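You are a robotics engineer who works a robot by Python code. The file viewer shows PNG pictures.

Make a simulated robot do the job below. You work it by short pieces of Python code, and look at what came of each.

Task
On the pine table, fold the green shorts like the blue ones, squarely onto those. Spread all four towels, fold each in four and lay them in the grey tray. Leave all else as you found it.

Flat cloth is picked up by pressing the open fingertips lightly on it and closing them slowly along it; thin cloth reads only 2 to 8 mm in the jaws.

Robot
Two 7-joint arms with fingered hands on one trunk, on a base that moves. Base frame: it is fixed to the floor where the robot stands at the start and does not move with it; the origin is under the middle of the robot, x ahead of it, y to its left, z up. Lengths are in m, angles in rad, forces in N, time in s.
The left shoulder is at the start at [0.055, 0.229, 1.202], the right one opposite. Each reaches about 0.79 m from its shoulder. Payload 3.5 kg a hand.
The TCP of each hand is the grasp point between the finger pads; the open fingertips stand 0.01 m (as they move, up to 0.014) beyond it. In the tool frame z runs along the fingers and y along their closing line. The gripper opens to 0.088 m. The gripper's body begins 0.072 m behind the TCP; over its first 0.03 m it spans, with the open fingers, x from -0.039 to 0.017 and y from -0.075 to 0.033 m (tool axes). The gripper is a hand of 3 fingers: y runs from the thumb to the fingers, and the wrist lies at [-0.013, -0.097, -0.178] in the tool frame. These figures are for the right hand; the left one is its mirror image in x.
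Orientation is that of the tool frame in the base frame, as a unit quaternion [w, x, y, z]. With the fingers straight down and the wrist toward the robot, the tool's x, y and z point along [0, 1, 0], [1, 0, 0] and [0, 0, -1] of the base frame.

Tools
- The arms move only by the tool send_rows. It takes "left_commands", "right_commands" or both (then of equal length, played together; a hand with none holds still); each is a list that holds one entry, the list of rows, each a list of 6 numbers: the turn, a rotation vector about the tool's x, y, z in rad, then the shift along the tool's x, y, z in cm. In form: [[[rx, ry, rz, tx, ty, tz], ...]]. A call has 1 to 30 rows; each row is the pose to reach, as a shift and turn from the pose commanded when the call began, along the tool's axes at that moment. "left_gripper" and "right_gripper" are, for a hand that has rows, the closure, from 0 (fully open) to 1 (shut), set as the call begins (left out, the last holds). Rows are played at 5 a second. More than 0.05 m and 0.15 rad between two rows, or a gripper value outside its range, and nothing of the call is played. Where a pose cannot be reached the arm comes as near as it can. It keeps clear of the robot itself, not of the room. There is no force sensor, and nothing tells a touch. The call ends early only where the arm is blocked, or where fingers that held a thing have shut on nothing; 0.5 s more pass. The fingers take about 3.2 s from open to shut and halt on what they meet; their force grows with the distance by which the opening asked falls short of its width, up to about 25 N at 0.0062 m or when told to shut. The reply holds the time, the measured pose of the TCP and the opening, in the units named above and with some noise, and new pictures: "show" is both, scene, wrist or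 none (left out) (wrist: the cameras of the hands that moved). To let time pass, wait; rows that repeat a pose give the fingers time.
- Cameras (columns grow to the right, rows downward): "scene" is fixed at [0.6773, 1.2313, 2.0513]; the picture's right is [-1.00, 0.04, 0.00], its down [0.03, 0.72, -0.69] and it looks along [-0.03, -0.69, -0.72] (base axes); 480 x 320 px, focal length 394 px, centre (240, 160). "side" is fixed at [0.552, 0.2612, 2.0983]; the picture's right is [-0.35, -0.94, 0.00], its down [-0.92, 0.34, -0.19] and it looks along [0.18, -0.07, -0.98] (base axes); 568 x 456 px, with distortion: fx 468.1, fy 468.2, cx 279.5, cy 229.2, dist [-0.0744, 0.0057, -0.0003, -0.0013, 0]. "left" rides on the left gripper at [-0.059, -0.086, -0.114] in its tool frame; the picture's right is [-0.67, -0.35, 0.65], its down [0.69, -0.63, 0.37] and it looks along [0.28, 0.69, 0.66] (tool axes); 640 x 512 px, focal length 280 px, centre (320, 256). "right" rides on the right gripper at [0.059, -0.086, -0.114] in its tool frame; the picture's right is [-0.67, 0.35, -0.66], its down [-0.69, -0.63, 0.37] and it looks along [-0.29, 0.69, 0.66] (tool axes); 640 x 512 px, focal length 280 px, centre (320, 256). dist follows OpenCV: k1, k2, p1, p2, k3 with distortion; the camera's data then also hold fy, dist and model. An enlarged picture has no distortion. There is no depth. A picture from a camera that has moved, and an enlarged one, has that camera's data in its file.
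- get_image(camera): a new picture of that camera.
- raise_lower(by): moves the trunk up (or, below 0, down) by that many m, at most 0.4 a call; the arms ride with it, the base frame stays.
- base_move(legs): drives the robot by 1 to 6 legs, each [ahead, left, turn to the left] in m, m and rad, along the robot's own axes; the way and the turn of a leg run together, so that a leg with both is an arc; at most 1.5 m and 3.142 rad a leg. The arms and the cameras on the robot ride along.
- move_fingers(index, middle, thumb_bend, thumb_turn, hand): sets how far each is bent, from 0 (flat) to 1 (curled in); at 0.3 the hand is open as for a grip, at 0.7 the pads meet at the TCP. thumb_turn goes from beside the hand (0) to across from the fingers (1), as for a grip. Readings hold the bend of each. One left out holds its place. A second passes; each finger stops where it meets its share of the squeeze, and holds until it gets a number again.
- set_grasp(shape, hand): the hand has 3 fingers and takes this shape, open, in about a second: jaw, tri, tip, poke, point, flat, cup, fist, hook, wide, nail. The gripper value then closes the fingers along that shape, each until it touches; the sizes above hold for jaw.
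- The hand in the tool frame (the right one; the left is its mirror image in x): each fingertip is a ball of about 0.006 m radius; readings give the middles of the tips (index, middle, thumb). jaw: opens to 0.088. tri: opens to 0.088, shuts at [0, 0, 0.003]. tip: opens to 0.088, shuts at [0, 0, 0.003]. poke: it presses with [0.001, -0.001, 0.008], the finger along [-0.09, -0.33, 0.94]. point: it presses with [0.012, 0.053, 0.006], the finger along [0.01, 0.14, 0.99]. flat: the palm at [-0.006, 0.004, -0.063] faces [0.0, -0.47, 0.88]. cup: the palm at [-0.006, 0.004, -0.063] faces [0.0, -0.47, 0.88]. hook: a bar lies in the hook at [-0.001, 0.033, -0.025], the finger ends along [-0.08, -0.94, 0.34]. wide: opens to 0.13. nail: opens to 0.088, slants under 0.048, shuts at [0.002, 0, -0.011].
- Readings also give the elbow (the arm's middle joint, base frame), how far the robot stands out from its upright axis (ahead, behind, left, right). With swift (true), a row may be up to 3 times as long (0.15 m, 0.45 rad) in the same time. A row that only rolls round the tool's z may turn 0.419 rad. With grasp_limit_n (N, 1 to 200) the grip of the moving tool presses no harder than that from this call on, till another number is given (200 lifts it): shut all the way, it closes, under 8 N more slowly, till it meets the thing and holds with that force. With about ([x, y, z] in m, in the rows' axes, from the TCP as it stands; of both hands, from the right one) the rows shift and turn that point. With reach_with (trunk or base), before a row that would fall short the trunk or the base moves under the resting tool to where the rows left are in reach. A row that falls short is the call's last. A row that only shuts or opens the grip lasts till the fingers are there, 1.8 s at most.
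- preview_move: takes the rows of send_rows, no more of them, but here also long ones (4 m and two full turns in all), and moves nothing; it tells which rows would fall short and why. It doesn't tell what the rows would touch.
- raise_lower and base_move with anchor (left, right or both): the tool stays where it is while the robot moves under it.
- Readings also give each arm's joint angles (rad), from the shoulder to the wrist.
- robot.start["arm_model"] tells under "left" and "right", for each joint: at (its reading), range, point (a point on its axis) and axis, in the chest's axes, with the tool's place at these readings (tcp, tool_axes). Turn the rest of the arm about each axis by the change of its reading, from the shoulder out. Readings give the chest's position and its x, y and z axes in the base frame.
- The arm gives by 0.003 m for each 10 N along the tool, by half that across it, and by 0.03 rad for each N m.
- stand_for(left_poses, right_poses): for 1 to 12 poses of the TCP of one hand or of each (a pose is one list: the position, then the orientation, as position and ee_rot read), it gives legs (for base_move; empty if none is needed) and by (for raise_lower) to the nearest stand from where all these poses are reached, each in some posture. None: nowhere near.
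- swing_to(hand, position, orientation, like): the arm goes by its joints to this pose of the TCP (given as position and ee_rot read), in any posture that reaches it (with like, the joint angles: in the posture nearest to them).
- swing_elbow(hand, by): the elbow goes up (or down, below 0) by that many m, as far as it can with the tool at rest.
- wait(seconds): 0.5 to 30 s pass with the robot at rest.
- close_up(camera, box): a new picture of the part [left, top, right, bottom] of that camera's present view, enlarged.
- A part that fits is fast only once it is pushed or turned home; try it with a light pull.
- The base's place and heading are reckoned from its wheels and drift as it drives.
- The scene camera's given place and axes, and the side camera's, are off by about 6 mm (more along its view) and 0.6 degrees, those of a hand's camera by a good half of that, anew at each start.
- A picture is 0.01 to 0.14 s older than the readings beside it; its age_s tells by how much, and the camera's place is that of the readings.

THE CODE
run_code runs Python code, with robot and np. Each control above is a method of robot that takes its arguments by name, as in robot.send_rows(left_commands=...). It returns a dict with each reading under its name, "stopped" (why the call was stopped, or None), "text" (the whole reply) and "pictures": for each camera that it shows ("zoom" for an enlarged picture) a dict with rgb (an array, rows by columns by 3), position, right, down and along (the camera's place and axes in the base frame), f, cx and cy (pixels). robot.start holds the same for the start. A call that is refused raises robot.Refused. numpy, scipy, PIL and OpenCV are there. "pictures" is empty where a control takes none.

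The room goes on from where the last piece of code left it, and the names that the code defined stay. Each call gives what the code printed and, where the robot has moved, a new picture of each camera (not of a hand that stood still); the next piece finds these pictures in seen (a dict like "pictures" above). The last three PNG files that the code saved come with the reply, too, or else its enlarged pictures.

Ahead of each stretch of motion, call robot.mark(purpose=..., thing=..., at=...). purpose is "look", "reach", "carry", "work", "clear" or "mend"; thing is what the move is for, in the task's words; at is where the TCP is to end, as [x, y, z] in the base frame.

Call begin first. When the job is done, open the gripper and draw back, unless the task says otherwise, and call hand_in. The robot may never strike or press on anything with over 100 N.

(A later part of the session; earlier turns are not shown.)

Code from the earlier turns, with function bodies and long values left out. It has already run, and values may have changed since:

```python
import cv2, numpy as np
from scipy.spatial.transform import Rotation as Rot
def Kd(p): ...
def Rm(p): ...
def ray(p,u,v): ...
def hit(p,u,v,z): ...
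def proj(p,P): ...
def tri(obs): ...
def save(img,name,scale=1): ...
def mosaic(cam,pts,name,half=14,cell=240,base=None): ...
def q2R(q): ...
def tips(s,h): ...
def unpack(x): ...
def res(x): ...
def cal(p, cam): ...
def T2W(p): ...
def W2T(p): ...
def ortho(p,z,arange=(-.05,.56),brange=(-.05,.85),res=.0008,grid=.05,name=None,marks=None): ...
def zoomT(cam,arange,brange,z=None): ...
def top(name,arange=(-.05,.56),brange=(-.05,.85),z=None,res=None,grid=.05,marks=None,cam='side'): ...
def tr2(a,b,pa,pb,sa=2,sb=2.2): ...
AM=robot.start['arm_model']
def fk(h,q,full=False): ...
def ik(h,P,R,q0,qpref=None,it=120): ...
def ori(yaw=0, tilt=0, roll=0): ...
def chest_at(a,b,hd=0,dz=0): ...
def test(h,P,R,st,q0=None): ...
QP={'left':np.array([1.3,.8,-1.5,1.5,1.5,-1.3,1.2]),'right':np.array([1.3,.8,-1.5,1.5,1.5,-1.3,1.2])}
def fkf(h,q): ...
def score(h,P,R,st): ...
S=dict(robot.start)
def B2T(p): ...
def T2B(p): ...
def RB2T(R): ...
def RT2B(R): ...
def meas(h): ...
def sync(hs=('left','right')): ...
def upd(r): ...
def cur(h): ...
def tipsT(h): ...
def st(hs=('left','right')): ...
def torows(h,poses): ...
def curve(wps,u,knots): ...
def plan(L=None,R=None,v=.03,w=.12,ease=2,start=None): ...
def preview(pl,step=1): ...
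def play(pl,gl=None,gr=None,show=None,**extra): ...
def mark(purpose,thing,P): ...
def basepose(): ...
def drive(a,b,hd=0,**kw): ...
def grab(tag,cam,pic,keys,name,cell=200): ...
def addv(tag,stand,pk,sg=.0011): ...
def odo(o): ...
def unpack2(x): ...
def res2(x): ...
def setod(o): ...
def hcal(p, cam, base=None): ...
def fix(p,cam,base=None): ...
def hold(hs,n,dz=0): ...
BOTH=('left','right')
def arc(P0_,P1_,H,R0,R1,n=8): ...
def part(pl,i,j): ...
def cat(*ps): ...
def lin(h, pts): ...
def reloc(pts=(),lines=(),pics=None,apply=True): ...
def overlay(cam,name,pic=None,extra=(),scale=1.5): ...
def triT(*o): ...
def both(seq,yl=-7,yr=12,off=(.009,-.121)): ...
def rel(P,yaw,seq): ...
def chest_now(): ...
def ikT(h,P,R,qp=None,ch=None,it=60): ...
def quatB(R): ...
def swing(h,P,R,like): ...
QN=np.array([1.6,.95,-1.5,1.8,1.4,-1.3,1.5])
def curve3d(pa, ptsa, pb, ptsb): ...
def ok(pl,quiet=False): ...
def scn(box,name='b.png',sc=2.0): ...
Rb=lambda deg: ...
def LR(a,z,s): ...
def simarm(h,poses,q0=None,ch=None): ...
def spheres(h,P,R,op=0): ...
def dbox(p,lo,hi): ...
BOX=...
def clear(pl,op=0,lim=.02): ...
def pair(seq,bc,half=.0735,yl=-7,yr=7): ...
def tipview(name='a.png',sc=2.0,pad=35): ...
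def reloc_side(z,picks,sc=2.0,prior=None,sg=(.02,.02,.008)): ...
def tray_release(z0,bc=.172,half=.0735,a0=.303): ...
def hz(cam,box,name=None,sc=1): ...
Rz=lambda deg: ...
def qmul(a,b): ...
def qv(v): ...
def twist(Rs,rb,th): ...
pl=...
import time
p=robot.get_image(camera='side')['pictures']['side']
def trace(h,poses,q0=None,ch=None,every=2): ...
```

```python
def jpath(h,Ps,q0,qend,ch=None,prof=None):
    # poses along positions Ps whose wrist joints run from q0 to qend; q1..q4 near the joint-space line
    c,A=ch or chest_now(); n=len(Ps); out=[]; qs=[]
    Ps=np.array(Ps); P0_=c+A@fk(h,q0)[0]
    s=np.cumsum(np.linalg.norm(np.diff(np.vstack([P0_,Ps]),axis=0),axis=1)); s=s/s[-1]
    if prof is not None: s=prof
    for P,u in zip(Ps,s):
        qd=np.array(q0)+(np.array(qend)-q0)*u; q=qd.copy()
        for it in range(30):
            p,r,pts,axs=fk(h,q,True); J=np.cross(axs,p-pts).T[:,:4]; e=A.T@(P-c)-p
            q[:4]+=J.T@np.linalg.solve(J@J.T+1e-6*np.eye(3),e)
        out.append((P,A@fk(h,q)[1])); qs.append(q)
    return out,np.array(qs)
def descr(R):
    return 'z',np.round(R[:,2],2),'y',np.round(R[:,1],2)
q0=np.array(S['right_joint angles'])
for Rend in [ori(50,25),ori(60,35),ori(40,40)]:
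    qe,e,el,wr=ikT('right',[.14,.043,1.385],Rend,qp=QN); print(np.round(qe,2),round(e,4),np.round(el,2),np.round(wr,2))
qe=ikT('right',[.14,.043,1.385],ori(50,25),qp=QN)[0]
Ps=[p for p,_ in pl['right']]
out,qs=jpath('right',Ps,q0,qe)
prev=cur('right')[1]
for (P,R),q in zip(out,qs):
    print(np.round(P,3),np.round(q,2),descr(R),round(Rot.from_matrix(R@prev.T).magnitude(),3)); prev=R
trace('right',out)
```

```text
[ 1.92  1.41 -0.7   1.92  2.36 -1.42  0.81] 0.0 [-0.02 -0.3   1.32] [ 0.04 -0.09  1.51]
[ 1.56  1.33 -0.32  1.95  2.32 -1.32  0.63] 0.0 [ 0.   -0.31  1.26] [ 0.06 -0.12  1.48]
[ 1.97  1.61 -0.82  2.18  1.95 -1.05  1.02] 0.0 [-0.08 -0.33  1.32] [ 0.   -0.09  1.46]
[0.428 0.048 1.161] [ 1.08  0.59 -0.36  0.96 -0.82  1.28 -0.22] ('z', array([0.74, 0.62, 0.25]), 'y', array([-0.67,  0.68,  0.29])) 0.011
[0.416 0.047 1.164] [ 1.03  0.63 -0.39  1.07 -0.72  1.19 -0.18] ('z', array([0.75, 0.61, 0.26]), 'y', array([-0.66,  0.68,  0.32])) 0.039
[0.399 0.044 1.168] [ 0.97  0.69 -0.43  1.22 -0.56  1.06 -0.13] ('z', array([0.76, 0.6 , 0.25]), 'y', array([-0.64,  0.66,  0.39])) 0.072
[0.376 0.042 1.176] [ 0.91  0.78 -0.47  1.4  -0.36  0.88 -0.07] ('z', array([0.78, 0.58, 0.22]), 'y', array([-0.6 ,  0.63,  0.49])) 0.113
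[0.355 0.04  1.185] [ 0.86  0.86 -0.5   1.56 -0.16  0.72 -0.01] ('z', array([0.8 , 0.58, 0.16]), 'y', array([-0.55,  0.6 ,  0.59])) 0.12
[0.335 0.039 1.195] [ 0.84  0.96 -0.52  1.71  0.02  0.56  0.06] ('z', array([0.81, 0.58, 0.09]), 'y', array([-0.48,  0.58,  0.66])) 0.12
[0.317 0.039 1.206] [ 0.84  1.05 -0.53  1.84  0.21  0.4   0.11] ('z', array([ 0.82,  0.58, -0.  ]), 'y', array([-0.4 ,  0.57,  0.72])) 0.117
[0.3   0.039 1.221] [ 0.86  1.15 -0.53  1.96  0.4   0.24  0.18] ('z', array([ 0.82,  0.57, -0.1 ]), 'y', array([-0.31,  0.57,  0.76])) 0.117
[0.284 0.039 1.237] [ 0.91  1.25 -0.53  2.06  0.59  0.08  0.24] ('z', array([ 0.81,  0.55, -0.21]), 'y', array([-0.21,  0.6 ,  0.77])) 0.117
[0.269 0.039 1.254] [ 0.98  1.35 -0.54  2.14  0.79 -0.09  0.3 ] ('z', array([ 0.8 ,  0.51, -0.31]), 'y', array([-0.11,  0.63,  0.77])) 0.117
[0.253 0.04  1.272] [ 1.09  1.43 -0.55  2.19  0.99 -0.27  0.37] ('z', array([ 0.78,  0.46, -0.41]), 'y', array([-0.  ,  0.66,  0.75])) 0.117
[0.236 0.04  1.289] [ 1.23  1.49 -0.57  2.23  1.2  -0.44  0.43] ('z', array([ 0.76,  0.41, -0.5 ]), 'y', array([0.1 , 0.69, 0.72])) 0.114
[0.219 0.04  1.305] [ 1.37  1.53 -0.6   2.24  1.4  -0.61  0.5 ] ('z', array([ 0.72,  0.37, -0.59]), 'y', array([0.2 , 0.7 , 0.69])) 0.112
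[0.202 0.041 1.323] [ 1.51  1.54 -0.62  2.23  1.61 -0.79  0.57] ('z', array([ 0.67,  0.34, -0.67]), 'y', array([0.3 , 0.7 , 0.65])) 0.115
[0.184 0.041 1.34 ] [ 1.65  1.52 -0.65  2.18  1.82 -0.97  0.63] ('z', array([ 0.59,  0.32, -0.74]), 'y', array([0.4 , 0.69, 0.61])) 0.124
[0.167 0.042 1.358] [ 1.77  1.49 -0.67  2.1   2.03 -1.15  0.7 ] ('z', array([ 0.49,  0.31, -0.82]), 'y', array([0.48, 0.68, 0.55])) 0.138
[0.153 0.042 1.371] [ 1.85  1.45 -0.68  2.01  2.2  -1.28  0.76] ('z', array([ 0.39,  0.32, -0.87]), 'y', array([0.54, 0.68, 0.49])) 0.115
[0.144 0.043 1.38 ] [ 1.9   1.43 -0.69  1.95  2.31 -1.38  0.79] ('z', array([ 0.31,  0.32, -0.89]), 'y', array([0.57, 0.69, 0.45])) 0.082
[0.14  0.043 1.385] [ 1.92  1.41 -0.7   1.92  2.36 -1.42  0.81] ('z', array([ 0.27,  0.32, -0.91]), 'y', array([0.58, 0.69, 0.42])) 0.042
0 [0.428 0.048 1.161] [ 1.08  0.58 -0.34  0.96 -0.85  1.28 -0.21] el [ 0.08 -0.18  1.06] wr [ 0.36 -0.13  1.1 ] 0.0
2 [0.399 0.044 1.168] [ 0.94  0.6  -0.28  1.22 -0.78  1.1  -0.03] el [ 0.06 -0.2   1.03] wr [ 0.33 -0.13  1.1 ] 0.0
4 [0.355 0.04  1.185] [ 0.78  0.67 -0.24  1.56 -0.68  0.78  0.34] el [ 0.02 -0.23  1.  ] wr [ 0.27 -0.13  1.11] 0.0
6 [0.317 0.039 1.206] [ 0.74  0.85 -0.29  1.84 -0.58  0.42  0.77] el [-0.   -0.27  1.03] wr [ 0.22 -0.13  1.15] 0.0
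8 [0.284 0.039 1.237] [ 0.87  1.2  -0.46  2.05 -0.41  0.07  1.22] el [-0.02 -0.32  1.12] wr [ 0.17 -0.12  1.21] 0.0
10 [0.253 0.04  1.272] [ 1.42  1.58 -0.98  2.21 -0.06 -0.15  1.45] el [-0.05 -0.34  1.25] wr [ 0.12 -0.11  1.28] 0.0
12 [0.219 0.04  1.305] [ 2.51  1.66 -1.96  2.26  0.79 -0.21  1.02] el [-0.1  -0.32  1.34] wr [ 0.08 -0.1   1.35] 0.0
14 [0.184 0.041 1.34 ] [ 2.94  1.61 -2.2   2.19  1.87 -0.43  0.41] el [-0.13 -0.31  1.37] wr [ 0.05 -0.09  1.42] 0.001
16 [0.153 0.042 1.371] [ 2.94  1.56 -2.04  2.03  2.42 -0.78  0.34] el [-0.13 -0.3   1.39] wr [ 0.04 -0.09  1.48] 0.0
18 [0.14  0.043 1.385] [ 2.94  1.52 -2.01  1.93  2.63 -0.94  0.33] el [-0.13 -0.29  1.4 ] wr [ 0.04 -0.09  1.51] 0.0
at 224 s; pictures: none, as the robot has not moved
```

```python
import cv2
_M={}
for h in BOTH:
    m=AM[h]; ax=np.array(m['axis']);ax/=np.linalg.norm(ax,axis=1)[:,None]
    K=np.array([[[0,-a[2],a[1]],[a[2],0,-a[0]],[-a[1],a[0],0]] for a in ax]); A_=np.array(m['tool_axes']).T; U,_,Vt=np.linalg.svd(A_)
    _M[h]=(ax,np.array(m['point']),np.array(m['at']),K,K@K,U@Vt,np.array(m['tcp']),np.array(m['range']))
def ffk(h,q):
    ax,pt,at,K,K2,A_,tcp,_=_M[h]; d=q-at
    Ri=np.eye(3)+np.sin(d)[:,None,None]*K+(1-np.cos(d))[:,None,None]*K2
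    R=np.eye(3);t=np.zeros(3);pts=np.empty((7,3));axs=np.empty((7,3))
    for i in range(7):
        pts[i]=R@pt[i]+t; axs[i]=R@ax[i]; R=R@Ri[i]; t=pts[i]-R@pt[i]
    return R@tcp+t,R@A_,pts,axs
def fsim(h,poses,q0,ch,it=4):
    c,A=ch; q=np.array(q0,float); lo,hi=_M[h][7].T; Q=[];E=[];EL=[]
    for P,R in poses:
        Pc=A.T@(P-c); Rc=A.T@R
        for k in range(it):
            p,r,pts,axs=ffk(h,q); e=np.r_[Pc-p,.25*cv2.Rodrigues(Rc@r.T)[0].ravel()]
            if np.linalg.norm(e)<3e-4: break
            d=p-pts
            J=np.vstack([axs[:,1]*d[:,2]-axs[:,2]*d[:,1],axs[:,2]*d[:,0]-axs[:,0]*d[:,2],axs[:,0]*d[:,1]-axs[:,1]*d[:,0],.25*axs.T])
            dq=J.T@np.linalg.solve(J@J.T+1e-4*np.eye(6),e); n=np.abs(dq).max()
            if n>.3: dq*=.3/n
            q=np.clip(q+dq,lo+.03,hi-.03)
        Q.append(q);E.append(np.linalg.norm(e));EL.append(c+A@pts[3])
    return np.array(Q),np.array(E),np.array(EL)
t0=time.time(); Q,E,EL=fsim('right',out,q0,chest_now()); print(time.time()-t0,np.round(Q[-1],2))
# lay poses: which right-hand orientations are comfortable at the work stand?
for stand in [(-.30,.55),(-.30,.50)]:
  ch=chest_at(*stand)
  for P in [(.10,.36,1.23),(.10,.55,1.03),(.10,.74,.885)]:
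    for R_,nm in [(ori(30,0),'30,0'),(ori(30,20),'30,20'),(ori(60,20),'60,20'),(ori(0,0),'0,0')]:
        q,e,el,wr=ikT('right',P,R_,qp=QN,ch=ch); print(stand,P,nm,np.round(q,2),round(e,3),np.round(el,2))
```

```text
0.012666702270507812 [ 2.94  1.52 -2.01  1.93  2.63 -0.94  0.33]
(-0.3, 0.55) (0.1, 0.36, 1.23) 30,0 [ 1.96  1.57 -1.11  2.13  2.33 -1.56  1.05] 0.0 [-0.12  0.07  1.31]
(-0.3, 0.55) (0.1, 0.36, 1.23) 30,20 [ 1.9   1.81 -1.14  2.37  1.95 -1.06  0.98] 0.0 [-0.18  0.04  1.3 ]
(-0.3, 0.55) (0.1, 0.36, 1.23) 60,20 [ 1.59  1.78 -0.94  2.12  2.6  -0.99 -0.03] 0.0 [-0.17  0.04  1.28]
(-0.3, 0.55) (0.1, 0.36, 1.23) 0,0 [ 2.23  1.49 -1.36  2.19  2.26 -1.8   1.77] 0.0 [-0.11  0.09  1.35]
(-0.3, 0.55) (0.1, 0.55, 1.03) 30,0 [ 1.8   0.86 -1.43  2.24  1.49 -1.42  1.8 ] 0.0 [0.04 0.21 1.26]
(-0.3, 0.55) (0.1, 0.55, 1.03) 30,20 [ 1.55  0.87 -1.34  2.45  1.   -1.62  2.03] 0.0 [0.04 0.18 1.19]
(-0.3, 0.55) (0.1, 0.55, 1.03) 60,20 [ 1.46  1.08 -1.29  2.33  1.03 -0.78  1.1 ] 0.0 [0.   0.13 1.19]
(-0.3, 0.55) (0.1, 0.55, 1.03) 0,0 [ 2.07  0.7  -1.64  2.19  1.69 -1.64  2.5 ] 0.0 [0.04 0.27 1.32]
(-0.3, 0.55) (0.1, 0.74, 0.885) 30,0 [ 1.6   0.1  -1.53  1.55  1.17 -1.41  1.87] 0.0 [0.05 0.4  1.13]
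(-0.3, 0.55) (0.1, 0.74, 0.885) 30,20 [ 1.41  0.12 -1.55  1.72  0.67 -1.59  2.09] 0.0 [0.04 0.38 1.08]
(-0.3, 0.55) (0.1, 0.74, 0.885) 60,20 [ 1.34  0.31 -1.48  1.74  0.55 -0.87  1.36] 0.0 [0.05 0.32 1.07]
(-0.3, 0.55) (0.1, 0.74, 0.885) 0,0 [ 1.75 -0.06 -1.62  1.39  1.46 -1.71  2.48] 0.0 [0.03 0.46 1.16]
(-0.3, 0.5) (0.1, 0.36, 1.23) 30,0 [ 2.02  1.42 -1.14  2.12  2.27 -1.57  1.21] 0.0 [-0.08  0.05  1.33]
(-0.3, 0.5) (0.1, 0.36, 1.23) 30,20 [ 1.92  1.62 -1.09  2.38  1.84 -1.18  1.25] 0.0 [-0.13  0.01  1.31]
(-0.3, 0.5) (0.1, 0.36, 1.23) 60,20 [ 1.38  1.53 -0.59  2.16  2.32 -1.1   0.36] 0.0 [-0.11  0.    1.25]
(-0.3, 0.5) (0.1, 0.36, 1.23) 0,0 [ 2.32  1.33 -1.44  2.16  2.25 -1.77  1.89] 0.0 [-0.09  0.08  1.37]
(-0.3, 0.5) (0.1, 0.55, 1.03) 30,0 [ 1.85  0.69 -1.44  2.12  1.51 -1.45  1.87] 0.0 [0.05 0.21 1.26]
(-0.3, 0.5) (0.1, 0.55, 1.03) 30,20 [ 1.62  0.69 -1.37  2.33  1.05 -1.69  2.11] 0.0 [0.06 0.19 1.2 ]
(-0.3, 0.5) (0.1, 0.55, 1.03) 60,20 [ 1.5   0.89 -1.29  2.25  1.   -0.9   1.22] 0.0 [0.03 0.13 1.18]
(-0.3, 0.5) (0.1, 0.55, 1.03) 0,0 [ 2.12  0.53 -1.64  2.04  1.74 -1.62  2.51] 0.0 [0.04 0.28 1.32]
(-0.3, 0.5) (0.1, 0.74, 0.885) 30,0 [ 1.65 -0.06 -1.53  1.32  1.21 -1.35  1.8 ] 0.0 [0.03 0.4  1.14]
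(-0.3, 0.5) (0.1, 0.74, 0.885) 30,20 [ 1.48 -0.04 -1.56  1.51  0.7  -1.51  2.09] 0.0 [0.03 0.38 1.09]
(-0.3, 0.5) (0.1, 0.74, 0.885) 60,20 [ 1.4   0.15 -1.49  1.56  0.57 -0.84  1.38] 0.0 [0.05 0.32 1.08]
(-0.3, 0.5) (0.1, 0.74, 0.885) 0,0 [ 1.75 -0.24 -1.57  1.1   1.46 -1.67  2.35] 0.0 [0.   0.45 1.15]
at 224 s; pictures: none, as the robot has not moved
```

```python
STW=(-.30,.57)
b0=basepose(); dB=np.array([STW[0]-b0[0],STW[1]-b0[1],0]); chW=chest_at(*STW); chN=chest_now()
PR=[(.335,.039,1.195),(.24,.04,1.285),(.155,.043,1.375)]; PL=[(.31,.233,1.205),(.24,.236,1.285),(.155,.24,1.375)]
LR=[(.092,.385,1.33),(.092,.345,1.25),(.092,.55,1.05),(.092,.735,.887)]
LL=[(.235,.52,1.33),(.29,.345,1.25),(.29,.55,1.05),(.29,.735,.887)]
def dens(P0_,R0,Ps,Rs,n=5):
    out=[]
    for P,R in zip(Ps,Rs):
        P=np.array(P); rv=cv2.Rodrigues(R@R0.T)[0].ravel()
        for k in range(1,n+1): out.append((P0_+(P-P0_)*k/n,cv2.Rodrigues(rv*k/n)[0]@R0))
        P0_,R0=P,R
    return out
ex=lambda v: cv2.Rodrigues(np.array(v,float))[0]
base_R=[out[5][1],out[11][1],ori(50,25),ori(40,5),ori(30,0),ori(25,5),ori(15,12)]
def ev(x,h='right',BR=base_R,PP=PR,LP=LR,verbose=False):
    Rs=[ex(x[3*i:3*i+3])@BR[i] for i in range(len(BR)-1)]+[BR[-1]]
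    P0_,R0=cur(h); a=dens(P0_,R0,PP,Rs[:3]); Q,E,EL=fsim(h,a,S[h+'_joint angles'],chN)
    b=dens(np.array(PP[-1])+dB,Rs[2],LP,Rs[3:]); Q2,E2,EL2=fsim(h,b,Q[-1],chW)
    QQ=np.vstack([Q,Q2]); lo,hi=_M[h][7].T; mg=np.minimum(QQ-lo,hi-QQ); mg[:,3]+=.15
    rot=sum(np.linalg.norm(cv2.Rodrigues(B@A.T)[0])**2 for A,B in zip([R0]+Rs,Rs))
    dq=(np.diff(QQ,axis=0)**2).sum()
    c=30*(np.maximum(0,.35-mg.min(0))**2).sum()+300*max(E.max(),E2.max())+.5*rot+.5*dq+.3*((Q2[-1]-[1.55,.1,-1.55,1.55,1.1,-1.5,2.1])**2).sum()*(h=='right')
    if verbose:
        for i in range(4,len(QQ),5): print(np.round((a+b)[i][0],3),np.round(QQ[i],2),np.round(np.vstack([EL,EL2])[i],2),descr((a+b)[i][1]))
        print('cost',c,'rot',rot,'dq',dq,'margin',np.round(mg.min(0),2),'err',E.max(),E2.max()); return Rs
    return c
def es(f,x,sig=.25,T=40,lam=24,seed=0):
    rg=np.random.default_rng(seed); t0=time.time(); s=np.full(len(x),sig); best=(f(x),x)
    while time.time()-t0<T:
        X=x+s*rg.standard_normal((lam,len(x))); c=np.array([f(y) for y in X]); i=np.argsort(c)[:lam//4]
        if c[i[0]]<best[0]: best=(c[i[0]],X[i[0]])
        s=.8*s+.2*np.sqrt(((X[i]-x)**2).mean(0))*1.05; x=X[i].mean(0)
    return best
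ev(np.zeros(18),verbose=True)
bc_,xr=es(ev,np.zeros(18)); RsR=ev(xr,verbose=True)
```

```text
[0.335 0.039 1.195] [ 0.74  0.73 -0.25  1.71 -0.65  0.6   0.56] [ 0.01 -0.24  1.01] ('z', array([0.81, 0.58, 0.09]), 'y', array([-0.48,  0.58,  0.66]))
[0.24  0.04  1.285] [ 1.93  1.65 -1.44  2.25  0.28 -0.19  1.32] [-0.07 -0.33  1.3 ] ('z', array([ 0.76,  0.41, -0.5 ]), 'y', array([0.1 , 0.69, 0.72]))
[0.155 0.043 1.375] [ 2.94  1.26 -2.54  1.99 -0.16  0.65  2.42] [-0.1  -0.23  1.44] ('z', array([ 0.27,  0.32, -0.91]), 'y', array([0.58, 0.69, 0.42]))
[0.092 0.385 1.33 ] [ 2.94  1.5  -2.12  1.87 -1.2   1.33  2.9 ] [-0.18  0.12  1.4 ] ('z', array([ 0.07,  0.06, -1.  ]), 'y', array([0.76, 0.64, 0.09]))
[0.092 0.345 1.25 ] [ 2.94  1.63 -2.25  2.07 -1.42  1.3   2.97] [-0.19  0.09  1.37] ('z', array([-0., -0., -1.]), 'y', array([ 0.87,  0.5 , -0.  ]))
[0.092 0.55  1.05 ] [ 2.38  1.02 -1.89  2.33 -2.2   0.97  2.97] [-0.05  0.22  1.4 ] ('z', array([ 0.08,  0.04, -1.  ]), 'y', array([0.9 , 0.42, 0.09]))
[0.092 0.735 0.887] [ 0.94  0.2  -1.08  2.05 -2.83  1.82  2.97] [-0.01  0.34  0.98] ('z', array([ 0.2 ,  0.05, -0.98]), 'y', array([0.94, 0.25, 0.21]))
cost 144.47197643859846 rot 1.4362036210050881 dq 7.805889854858907 margin [0.03 0.61 0.03 0.32 0.03 0.91 0.03] err 0.15736224237652244 0.39702849919229705
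[0.335 0.039 1.195] [ 0.69  0.77 -0.33  1.94 -0.62  0.02  0.73] [-0.01 -0.25  1.  ] ('z', array([0.95, 0.3 , 0.06]), 'y', array([-0.26,  0.66,  0.71]))
[0.24  0.04  1.285] [ 1.3   1.53 -0.75  2.33  0.45 -0.51  1.14] [-0.05 -0.34  1.24] ('z', array([ 0.85,  0.35, -0.4 ]), 'y', array([0.1 , 0.63, 0.77]))
[0.155 0.043 1.375] [ 1.92  1.67 -0.88  2.32  1.53 -0.82  0.97] [-0.09 -0.33  1.31] ('z', array([ 0.71,  0.35, -0.61]), 'y', array([0.36, 0.57, 0.74]))
[0.092 0.385 1.33 ] [ 2.03  1.74 -0.95  2.3   1.94 -1.27  1.  ] [-0.17  0.07  1.31] ('z', array([ 0.55,  0.07, -0.83]), 'y', array([0.69, 0.52, 0.51]))
[0.092 0.345 1.25 ] [ 2.04  1.67 -1.1   2.26  2.19 -1.66  1.19] [-0.15  0.08  1.32] ('z', array([ 0.19, -0.13, -0.97]), 'y', array([0.91, 0.39, 0.13]))
[0.092 0.55  1.05 ] [ 1.91  0.84 -1.43  2.24  1.71 -1.66  1.98] [0.04 0.24 1.29] ('z', array([-0.01, -0.12, -0.99]), 'y', array([ 0.93,  0.37, -0.05]))
[0.092 0.735 0.887] [ 1.69  0.08 -1.69  1.71  1.12 -1.73  2.5 ] [0.05 0.44 1.15] ('z', array([ 0.2 ,  0.05, -0.98]), 'y', array([0.94, 0.25, 0.21]))
cost 2.0688660893104784 rot 1.2526222659455328 dq 2.4252607791411367 margin [0.93 0.48 0.88 0.29 0.67 1.13 0.5 ] err 0.0001356118510039387 6.36457212768387e-05
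at 224 s; pictures: none, as the robot has not moved
```

```python
base_L=[ori(25,0,-62),ori(5,5,-40),ori(-10,10,-20),ori(-20,10,-10),ori(-25,10),ori(-15,5),ori(-5,-3)]
evl=lambda x,**k: ev(x,'left',base_L,PL,LL,**k)
evl(np.zeros(18),verbose=True)
_,xl=es(evl,np.zeros(18),sig=.15,T=25); RsL=evl(xl,verbose=True)
pl=plan(L=list(zip(PL,RsL[:3])),R=list(zip(PR,RsR[:3])),v=.025,w=.11)
print(len(pl['left']),[round(np.linalg.norm(a[0]-b[0]),3) for a,b in zip(pl['left'],pl['right'])])
trace('right',pl['right']); simarm('left',pl['left'])
rg=np.random.default_rng(1)
for k in range(8):
    D=ex(rg.normal(0,.025,3)); Q,E,EL=fsim('right',[(p,D@r) for p,r in pl['right']],S['right_joint angles'],chN); print(np.round(Q[-1],2),round(E.max(),4))
clear(pl); print(ok(pl))
```

```text
[0.31  0.233 1.205] [ 1.07  0.56 -0.24  2.05  1.17 -1.8   2.31] [0.08 0.5  1.05] ('z', array([ 0.37, -0.8 , -0.47]), 'y', array([ 0.91,  0.42, -0.  ]))
[0.24  0.236 1.285] [ 1.43  0.77 -0.27  1.95  1.86 -2.11  2.18] [0.09 0.53 1.18] ('z', array([ 0.12, -0.63, -0.76]), 'y', array([0.99, 0.09, 0.09]))
[0.155 0.24  1.375] [ 1.87  0.92 -0.42  1.84  2.35 -2.33  2.11] [0.07 0.53 1.31] ('z', array([ 0.1 , -0.37, -0.93]), 'y', array([ 0.97, -0.17,  0.17]))
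[0.235 0.52  1.33 ] [ 1.85  0.32 -0.35  1.25  1.64 -2.24  1.48] [0.06 0.77 1.26] ('z', array([ 0.1 , -0.22, -0.97]), 'y', array([ 0.93, -0.34,  0.17]))
[0.29  0.345 1.25 ] [ 2.11 -0.11 -0.53  0.44  1.14 -1.52  0.95] [-0.03  0.6   1.3 ] ('z', array([ 0.16, -0.07, -0.98]), 'y', array([ 0.89, -0.42,  0.17]))
[0.29 0.55 1.05] [ 1.29  0.28 -0.6   1.48  1.14 -1.94  1.32] [0.05 0.81 1.08] ('z', array([ 0.08, -0.02, -1.  ]), 'y', array([ 0.96, -0.26,  0.09]))
[0.29  0.735 0.887] [ 0.87  0.58 -0.55  1.56  1.05 -1.67  1.13] [-0.02  0.93  1.  ] ('z', array([-0.05,  0.  , -1.  ]), 'y', array([ 0.99, -0.09, -0.05]))
cost 7.174072462799717 rot 0.7502761999553468 dq 1.7649384749923887 margin [0.83 0.29 1.97 0.55 0.52 0.5  0.48] err 0.0002995805676275831 0.01936577189527539
[0.31  0.233 1.205] [ 1.02  0.54 -0.17  2.01  1.25 -1.71  2.28] [0.07 0.5  1.04] ('z', array([ 0.29, -0.88, -0.37]), 'y', array([ 0.93,  0.36, -0.12]))
[0.24  0.236 1.285] [ 1.16  0.67 -0.09  2.14  1.52 -1.8   2.24] [0.08 0.53 1.1 ] ('z', array([ 0.2 , -0.89, -0.42]), 'y', array([0.98, 0.19, 0.08]))
[0.155 0.24  1.375] [ 1.41  0.84 -0.04  2.22  1.78 -1.89  2.3 ] [0.08 0.55 1.18] ('z', array([ 0.22, -0.86, -0.46]), 'y', array([0.95, 0.08, 0.29]))
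[0.235 0.52  1.33 ] [ 1.52  0.42 -0.32  1.72  1.29 -1.71  1.89] [0.07 0.83 1.17] ('z', array([ 0.2 , -0.78, -0.59]), 'y', array([0.96, 0.03, 0.29]))
[0.29  0.345 1.25 ] [ 1.73  0.04 -0.57  1.06  0.91 -1.3   1.63] [0.05 0.7  1.19] ('z', array([ 0.21, -0.67, -0.71]), 'y', array([ 0.95, -0.03,  0.31]))
[0.29 0.55 1.05] [ 1.21  0.43 -0.63  1.61  1.13 -1.61  1.47] [0.04 0.86 1.07] ('z', array([ 0.1 , -0.35, -0.93]), 'y', array([ 0.98, -0.14,  0.15]))
[0.29  0.735 0.887] [ 0.94  0.68 -0.7   1.57  1.11 -1.58  1.2 ] [-0.01  0.94  1.03] ('z', array([-0.05,  0.  , -1.  ]), 'y', array([ 0.99, -0.09, -0.05]))
cost 0.708203593307208 rot 0.6087821876040972 dq 0.7629372832548837 margin [1.24 0.44 1.86 0.45 1.08 0.97 0.49] err 3.103024675073597e-06 7.447952625905825e-05
18 [np.float64(0.201), np.float64(0.199), np.float64(0.198), np.float64(0.197), np.float64(0.197), np.float64(0.196), np.float64(0.196), np.float64(0.195), np.float64(0.195), np.float64(0.195), np.float64(0.196), np.float64(0.196), np.float64(0.196), np.float64(0.197), np.float64(0.197), np.float64(0.197), np.float64(0.197), np.float64(0.197)]
0 [0.428 0.048 1.16 ] [ 1.06  0.58 -0.33  1.   -0.84  1.23 -0.17] el [ 0.08 -0.18  1.05] wr [ 0.36 -0.13  1.1 ] 0.0
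2 [0.399 0.044 1.167] [ 0.87  0.6  -0.26  1.36 -0.77  0.86  0.12] el [ 0.04 -0.2   1.01] wr [ 0.3  -0.12  1.1 ] 0.0
4 [0.364 0.04  1.181] [ 0.73  0.66 -0.26  1.7  -0.71  0.42  0.45] el [ 0.01 -0.23  0.99] wr [ 0.24 -0.1   1.11] 0.0
6 [0.328 0.039 1.199] [ 0.71  0.84 -0.37  1.98 -0.57 -0.06  0.8 ] el [-0.01 -0.27  1.02] wr [ 0.18 -0.09  1.13] 0.0
8 [0.292 0.039 1.229] [ 0.88  1.17 -0.54  2.18 -0.2  -0.37  1.03] el [-0.01 -0.32  1.11] wr [ 0.14 -0.09  1.19] 0.0
10 [0.257 0.04  1.268] [ 1.14  1.43 -0.66  2.3   0.24 -0.5   1.13] el [-0.03 -0.34  1.2 ] wr [ 0.1  -0.09  1.26] 0.0
12 [0.222 0.04  1.303] [ 1.43  1.59 -0.79  2.36  0.66 -0.55  1.12] el [-0.06 -0.34  1.26] wr [ 0.07 -0.09  1.31] 0.0
14 [0.188 0.042 1.339] [ 1.7   1.67 -0.86  2.37  1.11 -0.65  1.04] el [-0.08 -0.34  1.29] wr [ 0.03 -0.09  1.36] 0.0
16 [0.16  0.043 1.369] [ 1.88  1.67 -0.86  2.34  1.46 -0.79  0.98] el [-0.09 -0.34  1.31] wr [ 0.01 -0.08  1.41] 0.0
17 [0.155 0.043 1.375] [ 1.91  1.67 -0.86  2.32  1.53 -0.83  0.97] el [-0.09 -0.33  1.31] wr [ 0.   -0.08  1.42] 0.0
left sim q [ 1.41  0.85 -0.04  2.22  1.78 -1.88  2.3 ] elbow [0.08 0.55 1.19] min elbow z 1.04 limit margin 0.3 err 0.0
[ 1.93  1.68 -0.89  2.31  1.55 -0.81  0.96] 0.0001
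[ 2.05  1.68 -1.01  2.3   1.6  -0.8   0.9 ] 0.0001
[ 1.98  1.68 -0.94  2.31  1.57 -0.81  0.93] 0.0001
[ 1.92  1.68 -0.89  2.32  1.53 -0.79  0.96] 0.0001
[ 1.92  1.66 -0.86  2.32  1.53 -0.86  0.97] 0.0001
[ 1.86  1.66 -0.81  2.33  1.51 -0.85  1.01] 0.0001
[ 1.94  1.67 -0.9   2.32  1.54 -0.83  0.95] 0.0001
[ 2.03  1.69 -1.01  2.3   1.6  -0.77  0.89] 0.0001
left {}
right {'purple': (-0.008, 0, 1)}
True
at 224 s; pictures: scene, side
```

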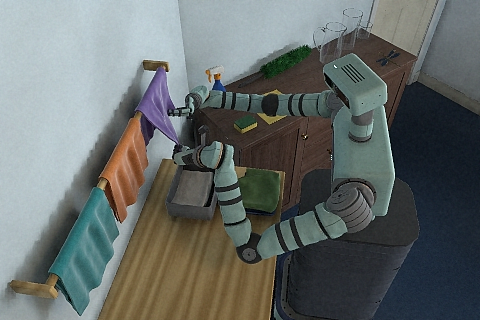

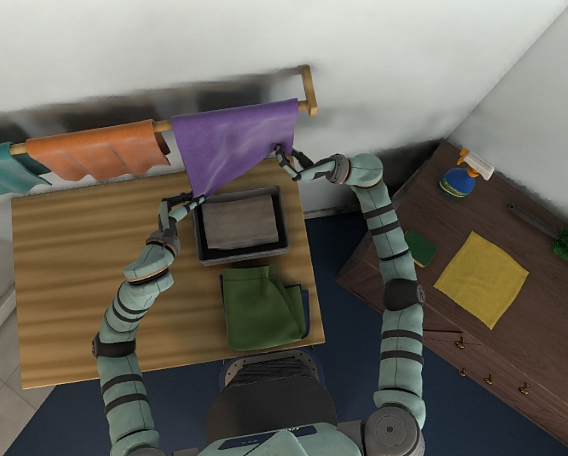

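```python
sc_=cal(robot.get_image(camera='scene')['pictures']['scene'],'scene'); sd_=cal(robot.get_image(camera='side')['pictures']['side'],'side')
print('sponge',triT((sc_,540/2.2,267/2.2),(sd_,840/2,495/2)))
print('corner',triT((sc_,528/2.2,333/2.2),(sd_,672/2,563/2)))
print('spray',triT((sc_,478/2.2,152/2.2),(sd_,950/2,325/2)))
```

```text
sponge (array([ 0.2087, -0.302 ,  0.8501]), [0.0013, 0.0013])
corner (array([ 0.1725, -0.0473,  0.906 ]), [0.0228, 0.0228])
spray (array([ 0.3619, -0.4133,  1.0501]), [0.0049, 0.0049])
at 224 s; pictures: none, as the robot has not moved
```

```python
mark('carry','purple towel',(.155,.14,1.375))
r=play(pl,grasp_limit_n=10); st()
```

```text
left T [0.1566 0.2403 1.3749] err [ 1.6  0.3 -0.1] [-0.001  0.005  0.   ] open 0.0 bend [0.65, 0.71, 0.32, 1.0] 
    q [1.422, 0.857, -0.051, 2.21, 1.782, -1.871, 2.299] elbow [0.08 0.55 1.19] tipz [1.3801 1.3664 1.3729]
right T [0.1555 0.0441 1.375 ] err [0.5 1.1 0. ] [-0.003 -0.004 -0.001] open 0.0 bend [0.7, 0.7, 0.7, 1.0] 
    q [1.847, 1.655, -0.784, 2.321, 1.538, -0.859, 0.97] elbow [-0.09 -0.33  1.31] tipz [1.3741 1.3786 1.3669]
t 228.1 chest [-0.2374  0.1628  1.1708]
at 228 s; pictures: scene, right, left, side
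```

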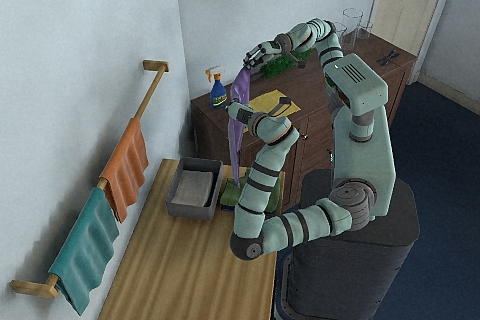

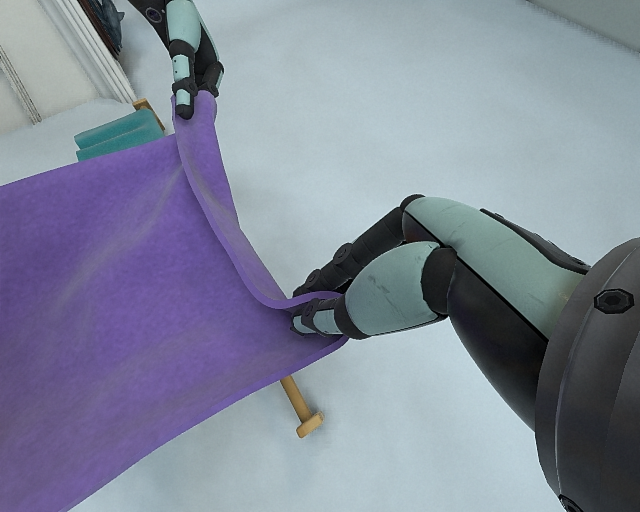

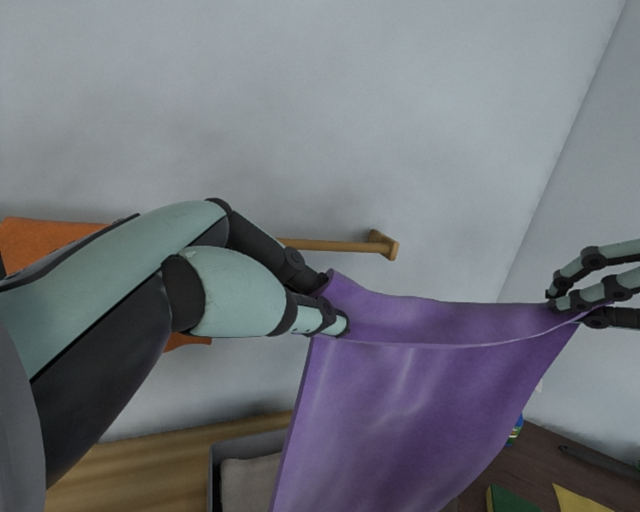

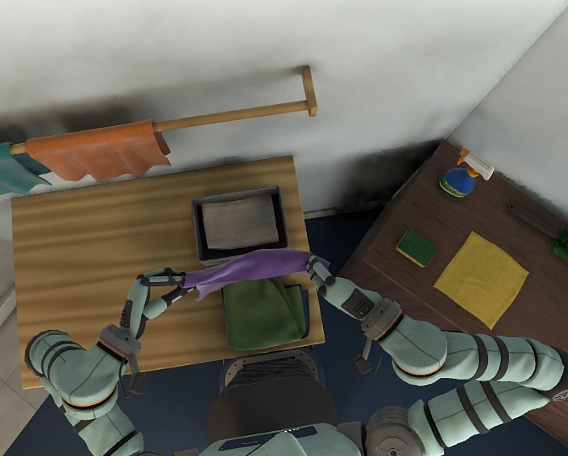

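```python
mark('carry','purple towel',(.10,.55,1.375))
drive(-.30,.57); st()
z=tipview('a.png',pad=45)
scn([130,60,310,300],'b.png',2)
```

```text
base [-0.2988  0.5697  0.007 ]
left T [0.1027 0.6468 1.3747] err [0. 0. 0.] [0. 0. 0.] open 0.0 bend [0.65, 0.71, 0.32, 1.0] 
    q [1.421, 0.855, -0.051, 2.21, 1.782, -1.871, 2.299] elbow [0.03 0.96 1.19] tipz [1.3799 1.3662 1.3728]
right T [0.1002 0.4505 1.3748] err [0. 0. 0.] [0. 0. 0.] open 0.0 bend [0.7, 0.7, 0.7, 1.0] 
    q [1.85, 1.656, -0.784, 2.32, 1.553, -0.862, 0.965] elbow [-0.14  0.07  1.31] tipz [1.3739 1.3784 1.3667]
t 231.5 chest [-0.2915  0.5702  1.1709]
at 232 s; pictures: scene, right, left, side, a.png, b.png
```

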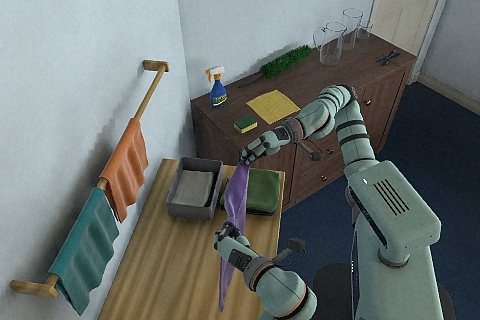

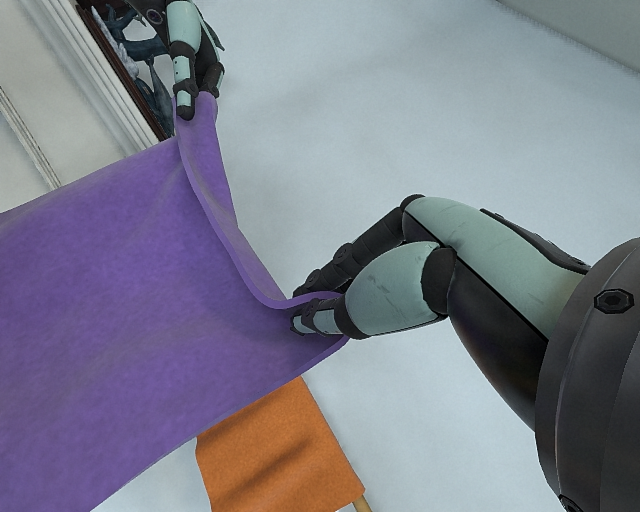

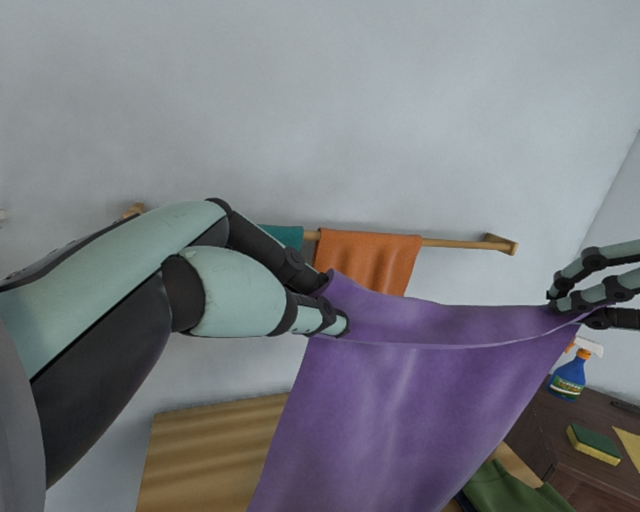

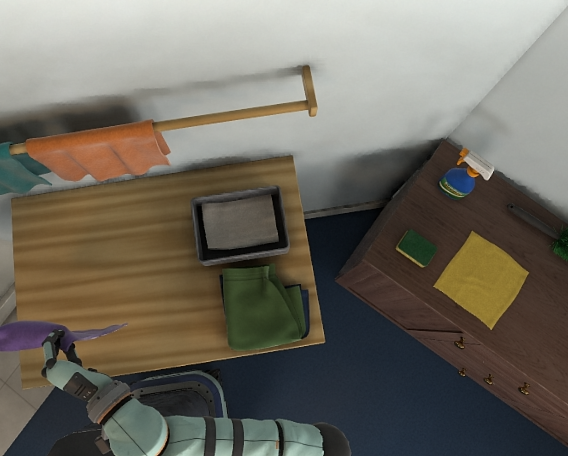

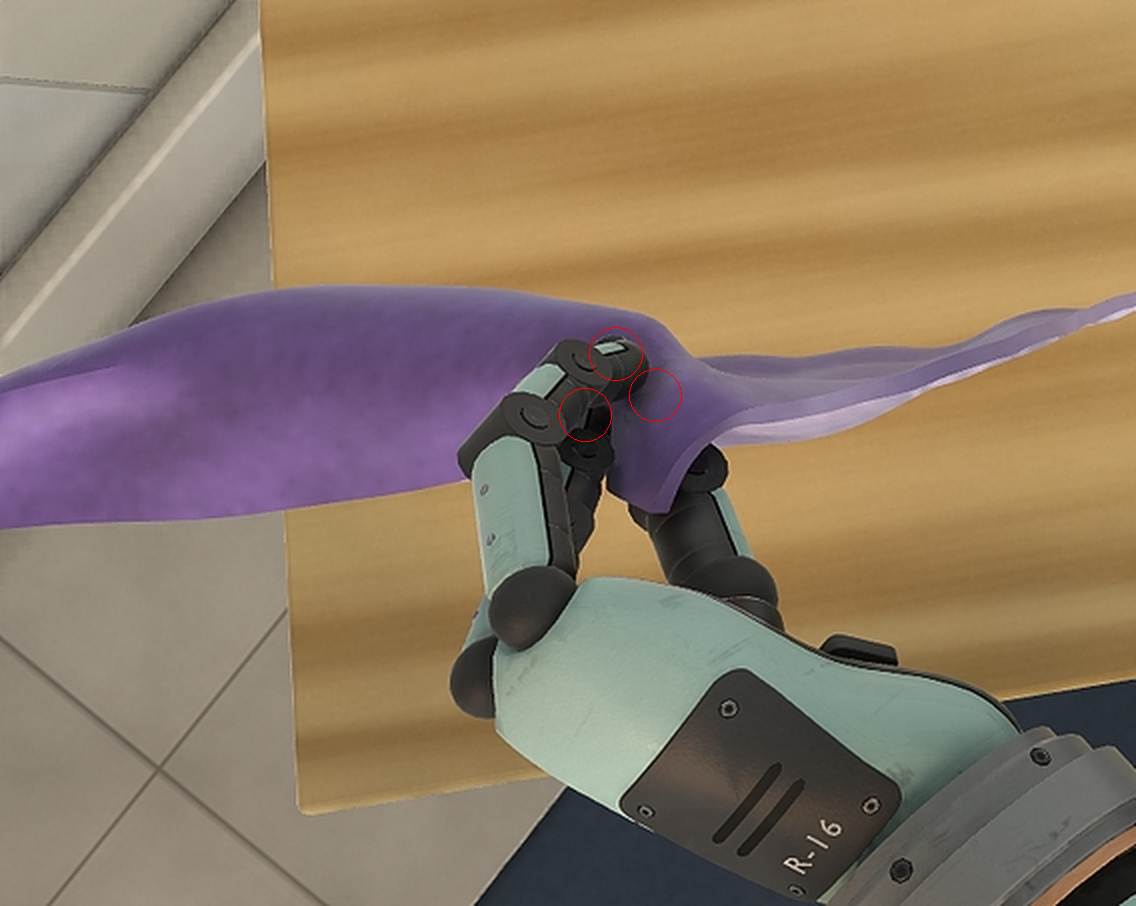

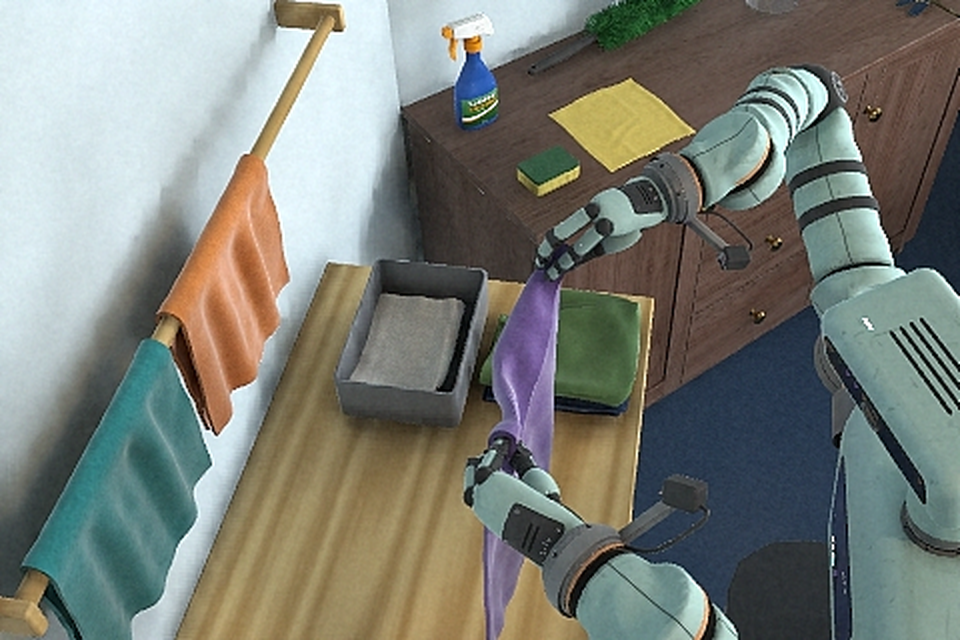

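```python
def pairpos(c,th,half):
    d=half*np.array([-np.sin(np.radians(th)),np.cos(np.radians(th)),0]); c=np.array(c,float); return c+d,c-d
def mid(A,B,u=.5): return ex(cv2.Rodrigues(B@A.T)[0].ravel()*u)@A
seq=[((.135,.49,1.352),-30),((.17,.412,1.31),-62),((.191,.345,1.25),-90),((.191,.378,1.208),-90),((.191,.56,1.045),-90),((.191,.70,.922),-90),((.191,.738,.889),-90)]
FL_,FR_=ori(0,-22),ori(5,22)
RL=[mid(cur('left')[1],RsL[3],.7),mid(RsL[3],RsL[4],.4),RsL[4],mid(RsL[4],RsL[5],.15),mid(RsL[5],FL_,.3),mid(RsL[5],FL_,.9),FL_]
RR=[mid(cur('right')[1],RsR[3],.7),mid(RsR[3],RsR[4],.4),RsR[4],mid(RsR[4],RsR[5],.15),RsR[5],mid(RsR[5],FR_,.85),FR_]
pp=[pairpos(c,th,.0985) for c,th in seq]
pl=plan(L=[(p[0],r_) for p,r_ in zip(pp,RL)],R=[(p[1],r_) for p,r_ in zip(pp,RR)],v=.03,w=.11)
print(len(pl['left']),np.round([np.linalg.norm(a[0]-b[0]) for a,b in zip(pl['left'],pl['right'])],3))
trace('right',pl['right'],every=3); trace('left',pl['left'],every=3)
del BOX['purple']
clear(pl); print(ok(pl))
def handgap(pl):
    m=9
    for (P,R),(P2,R2) in zip(pl['left'],pl['right']):
        m=min(m,min(np.linalg.norm(a-b)-r1-r2 for a,r1 in spheres('left',P,R) for b,r2 in spheres('right',P2,R2)))
    return round(m,3)
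print('gap',handgap(pl))
```

```text
33 [0.196 0.195 0.196 0.197 0.197 0.197 0.196 0.197 0.197 0.197 0.195 0.194
 0.196 0.197 0.197 0.197 0.197 0.197 0.197 0.197 0.197 0.197 0.197 0.197
 0.197 0.197 0.197 0.197 0.197 0.197 0.197 0.197 0.197]
0 [0.098 0.446 1.373] [ 1.86  1.66 -0.79  2.32  1.58 -0.89  0.96] el [-0.14  0.07  1.31] wr [-0.06  0.32  1.42] 0.0
3 [0.087 0.412 1.357] [ 1.94  1.71 -0.82  2.31  1.83 -1.12  0.98] el [-0.16  0.07  1.31] wr [-0.07  0.31  1.43] 0.0
6 [0.084 0.384 1.334] [ 1.98  1.72 -0.86  2.29  2.01 -1.34  1.02] el [-0.16  0.07  1.31] wr [-0.07  0.31  1.44] 0.0
9 [0.083 0.363 1.305] [ 2.    1.71 -0.92  2.27  2.13 -1.53  1.1 ] el [-0.16  0.07  1.32] wr [-0.06  0.31  1.44] 0.0
12 [0.091 0.347 1.267] [ 1.98  1.67 -1.    2.25  2.19 -1.66  1.17] el [-0.15  0.07  1.31] wr [-0.03  0.31  1.42] 0.0
15 [0.092 0.382 1.204] [ 1.94  1.54 -1.08  2.35  2.08 -1.66  1.4 ] el [-0.11  0.09  1.31] wr [-0.02  0.36  1.37] 0.0
18 [0.092 0.445 1.142] [ 1.92  1.28 -1.2   2.39  1.92 -1.69  1.69] el [-0.04  0.13  1.31] wr [-0.01  0.42  1.32] 0.0
21 [0.092 0.514 1.085] [ 1.89  0.98 -1.33  2.32  1.79 -1.72  1.92] el [0.02 0.2  1.29] wr [0.   0.49 1.26] 0.0
24 [0.092 0.581 1.026] [ 1.86  0.69 -1.45  2.2   1.61 -1.74  2.16] el [0.06 0.28 1.26] wr [-0.    0.55  1.2 ] 0.0
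27 [0.092 0.648 0.967] [ 1.84  0.37 -1.61  2.06  1.38 -1.89  2.57] el [0.07 0.37 1.23] wr [-0.03  0.62  1.12] 0.0
30 [0.092 0.716 0.908] [ 1.77  0.03 -1.74  1.76  1.27 -2.01  2.83] el [0.05 0.45 1.17] wr [-0.06  0.69  1.04] 0.0
32 [0.092 0.738 0.889] [ 1.74 -0.07 -1.77  1.62  1.23 -2.01  2.86] el [0.03 0.48 1.15] wr [-0.06  0.71  1.02] 0.0
0 [0.111 0.641 1.373] [ 1.41  0.83 -0.07  2.18  1.75 -1.87  2.27] el [0.03 0.95 1.18] wr [-0.02  0.79  1.42] 0.0
3 [0.171 0.59  1.357] [ 1.46  0.64 -0.2   1.99  1.55 -1.84  2.1 ] el [0.05 0.9  1.18] wr [0.04 0.74 1.41] 0.0
6 [0.223 0.523 1.334] [ 1.53  0.46 -0.33  1.76  1.33 -1.73  1.92] el [0.07 0.84 1.17] wr [0.1  0.67 1.4 ] 0.0
9 [0.261 0.447 1.305] [ 1.6   0.28 -0.44  1.49  1.13 -1.57  1.78] el [0.07 0.78 1.18] wr [0.13 0.59 1.38] 0.0
12 [0.287 0.356 1.267] [ 1.73  0.08 -0.56  1.11  0.95 -1.33  1.66] el [0.05 0.71 1.2 ] wr [0.16 0.49 1.35] 0.0
15 [0.29  0.382 1.204] [ 1.59  0.12 -0.61  1.24  0.96 -1.39  1.64] el [0.06 0.73 1.16] wr [0.17 0.51 1.3 ] 0.0
18 [0.29  0.445 1.142] [ 1.46  0.23 -0.62  1.38  1.11 -1.58  1.61] el [0.06 0.77 1.13] wr [0.18 0.55 1.27] 0.0
21 [0.29  0.514 1.085] [ 1.36  0.35 -0.64  1.46  1.25 -1.72  1.56] el [0.06 0.82 1.11] wr [0.19 0.6  1.24] 0.0
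24 [0.29  0.581 1.026] [ 1.27  0.44 -0.66  1.47  1.35 -1.82  1.49] el [0.05 0.85 1.09] wr [0.21 0.64 1.2 ] 0.0
27 [0.29  0.648 0.967] [ 1.19  0.52 -0.68  1.4   1.44 -1.87  1.41] el [0.04 0.88 1.07] wr [0.24 0.69 1.16] 0.0
30 [0.29  0.716 0.908] [ 1.13  0.56 -0.69  1.27  1.46 -1.88  1.28] el [0.03 0.9  1.06] wr [0.26 0.73 1.11] 0.0
32 [0.29  0.738 0.889] [ 1.1   0.57 -0.69  1.23  1.45 -1.86  1.22] el [0.02 0.9  1.06] wr [0.27 0.75 1.09] 0.0
left {'table': (0.014, 32, 5)}
right {'table': (0.012, 32, 0)}
True
gap 0.035
at 236 s; pictures: scene, side
```

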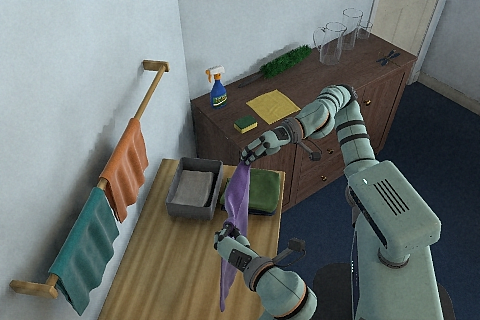

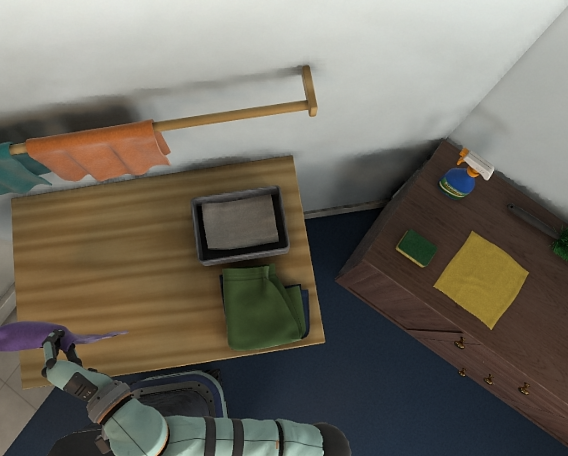

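```python
FR_=ori(18,17)
RR=[mid(cur('right')[1],RsR[3],.7),mid(RsR[3],RsR[4],.4),RsR[4],mid(RsR[4],RsR[5],.15),mid(RsR[5],FR_,.3),mid(RsR[5],FR_,.85),FR_]
pl=plan(L=[(p[0],r_) for p,r_ in zip(pp,RL)],R=[(p[1],r_) for p,r_ in zip(pp,RR)],v=.034,w=.11)
simarm('right',pl['right']); print(len(pl['left']),'gap',handgap(pl))
assert handgap(pl)>.025
mark('work','purple towel (spread)',(.191,.738,.889))
r=play(pl); st()
top('a.png',(-.02,.42),(.28,.84)); scn([150,150,310,320],'b.png',2)
```

```text
right sim q [ 1.61  0.08 -1.67  1.73  0.98 -1.78  2.49] elbow [0.05 0.43 1.13] min elbow z 1.13 limit margin 0.09 err 0.0
29 gap 0.035
left T [0.29   0.7392 0.8886] err [ 0.5  1.2 -0.4] [-0.003 -0.001  0.   ] open 0.0 bend [0.66, 0.71, 0.32, 1.0] 
    q [1.164, 0.651, -0.852, 1.257, 1.531, -1.761, 1.251] elbow [0.03 0.92 1.08] tipz [0.8828 0.8845 0.8873]
right T [0.0929 0.7386 0.8888] err [ 0.4  0.6 -0.2] [-0.007  0.005 -0.003] open 0.0 bend [0.68, 0.71, 0.7, 1.0] 
    q [1.604, 0.08, -1.658, 1.745, 0.995, -1.813, 2.487] elbow [0.05 0.43 1.13] tipz [0.8858 0.8867 0.8828]
t 241.7 chest [-0.2902  0.5712  1.1709]
at 242 s; pictures: scene, right, left, side, a.png, b.png
```

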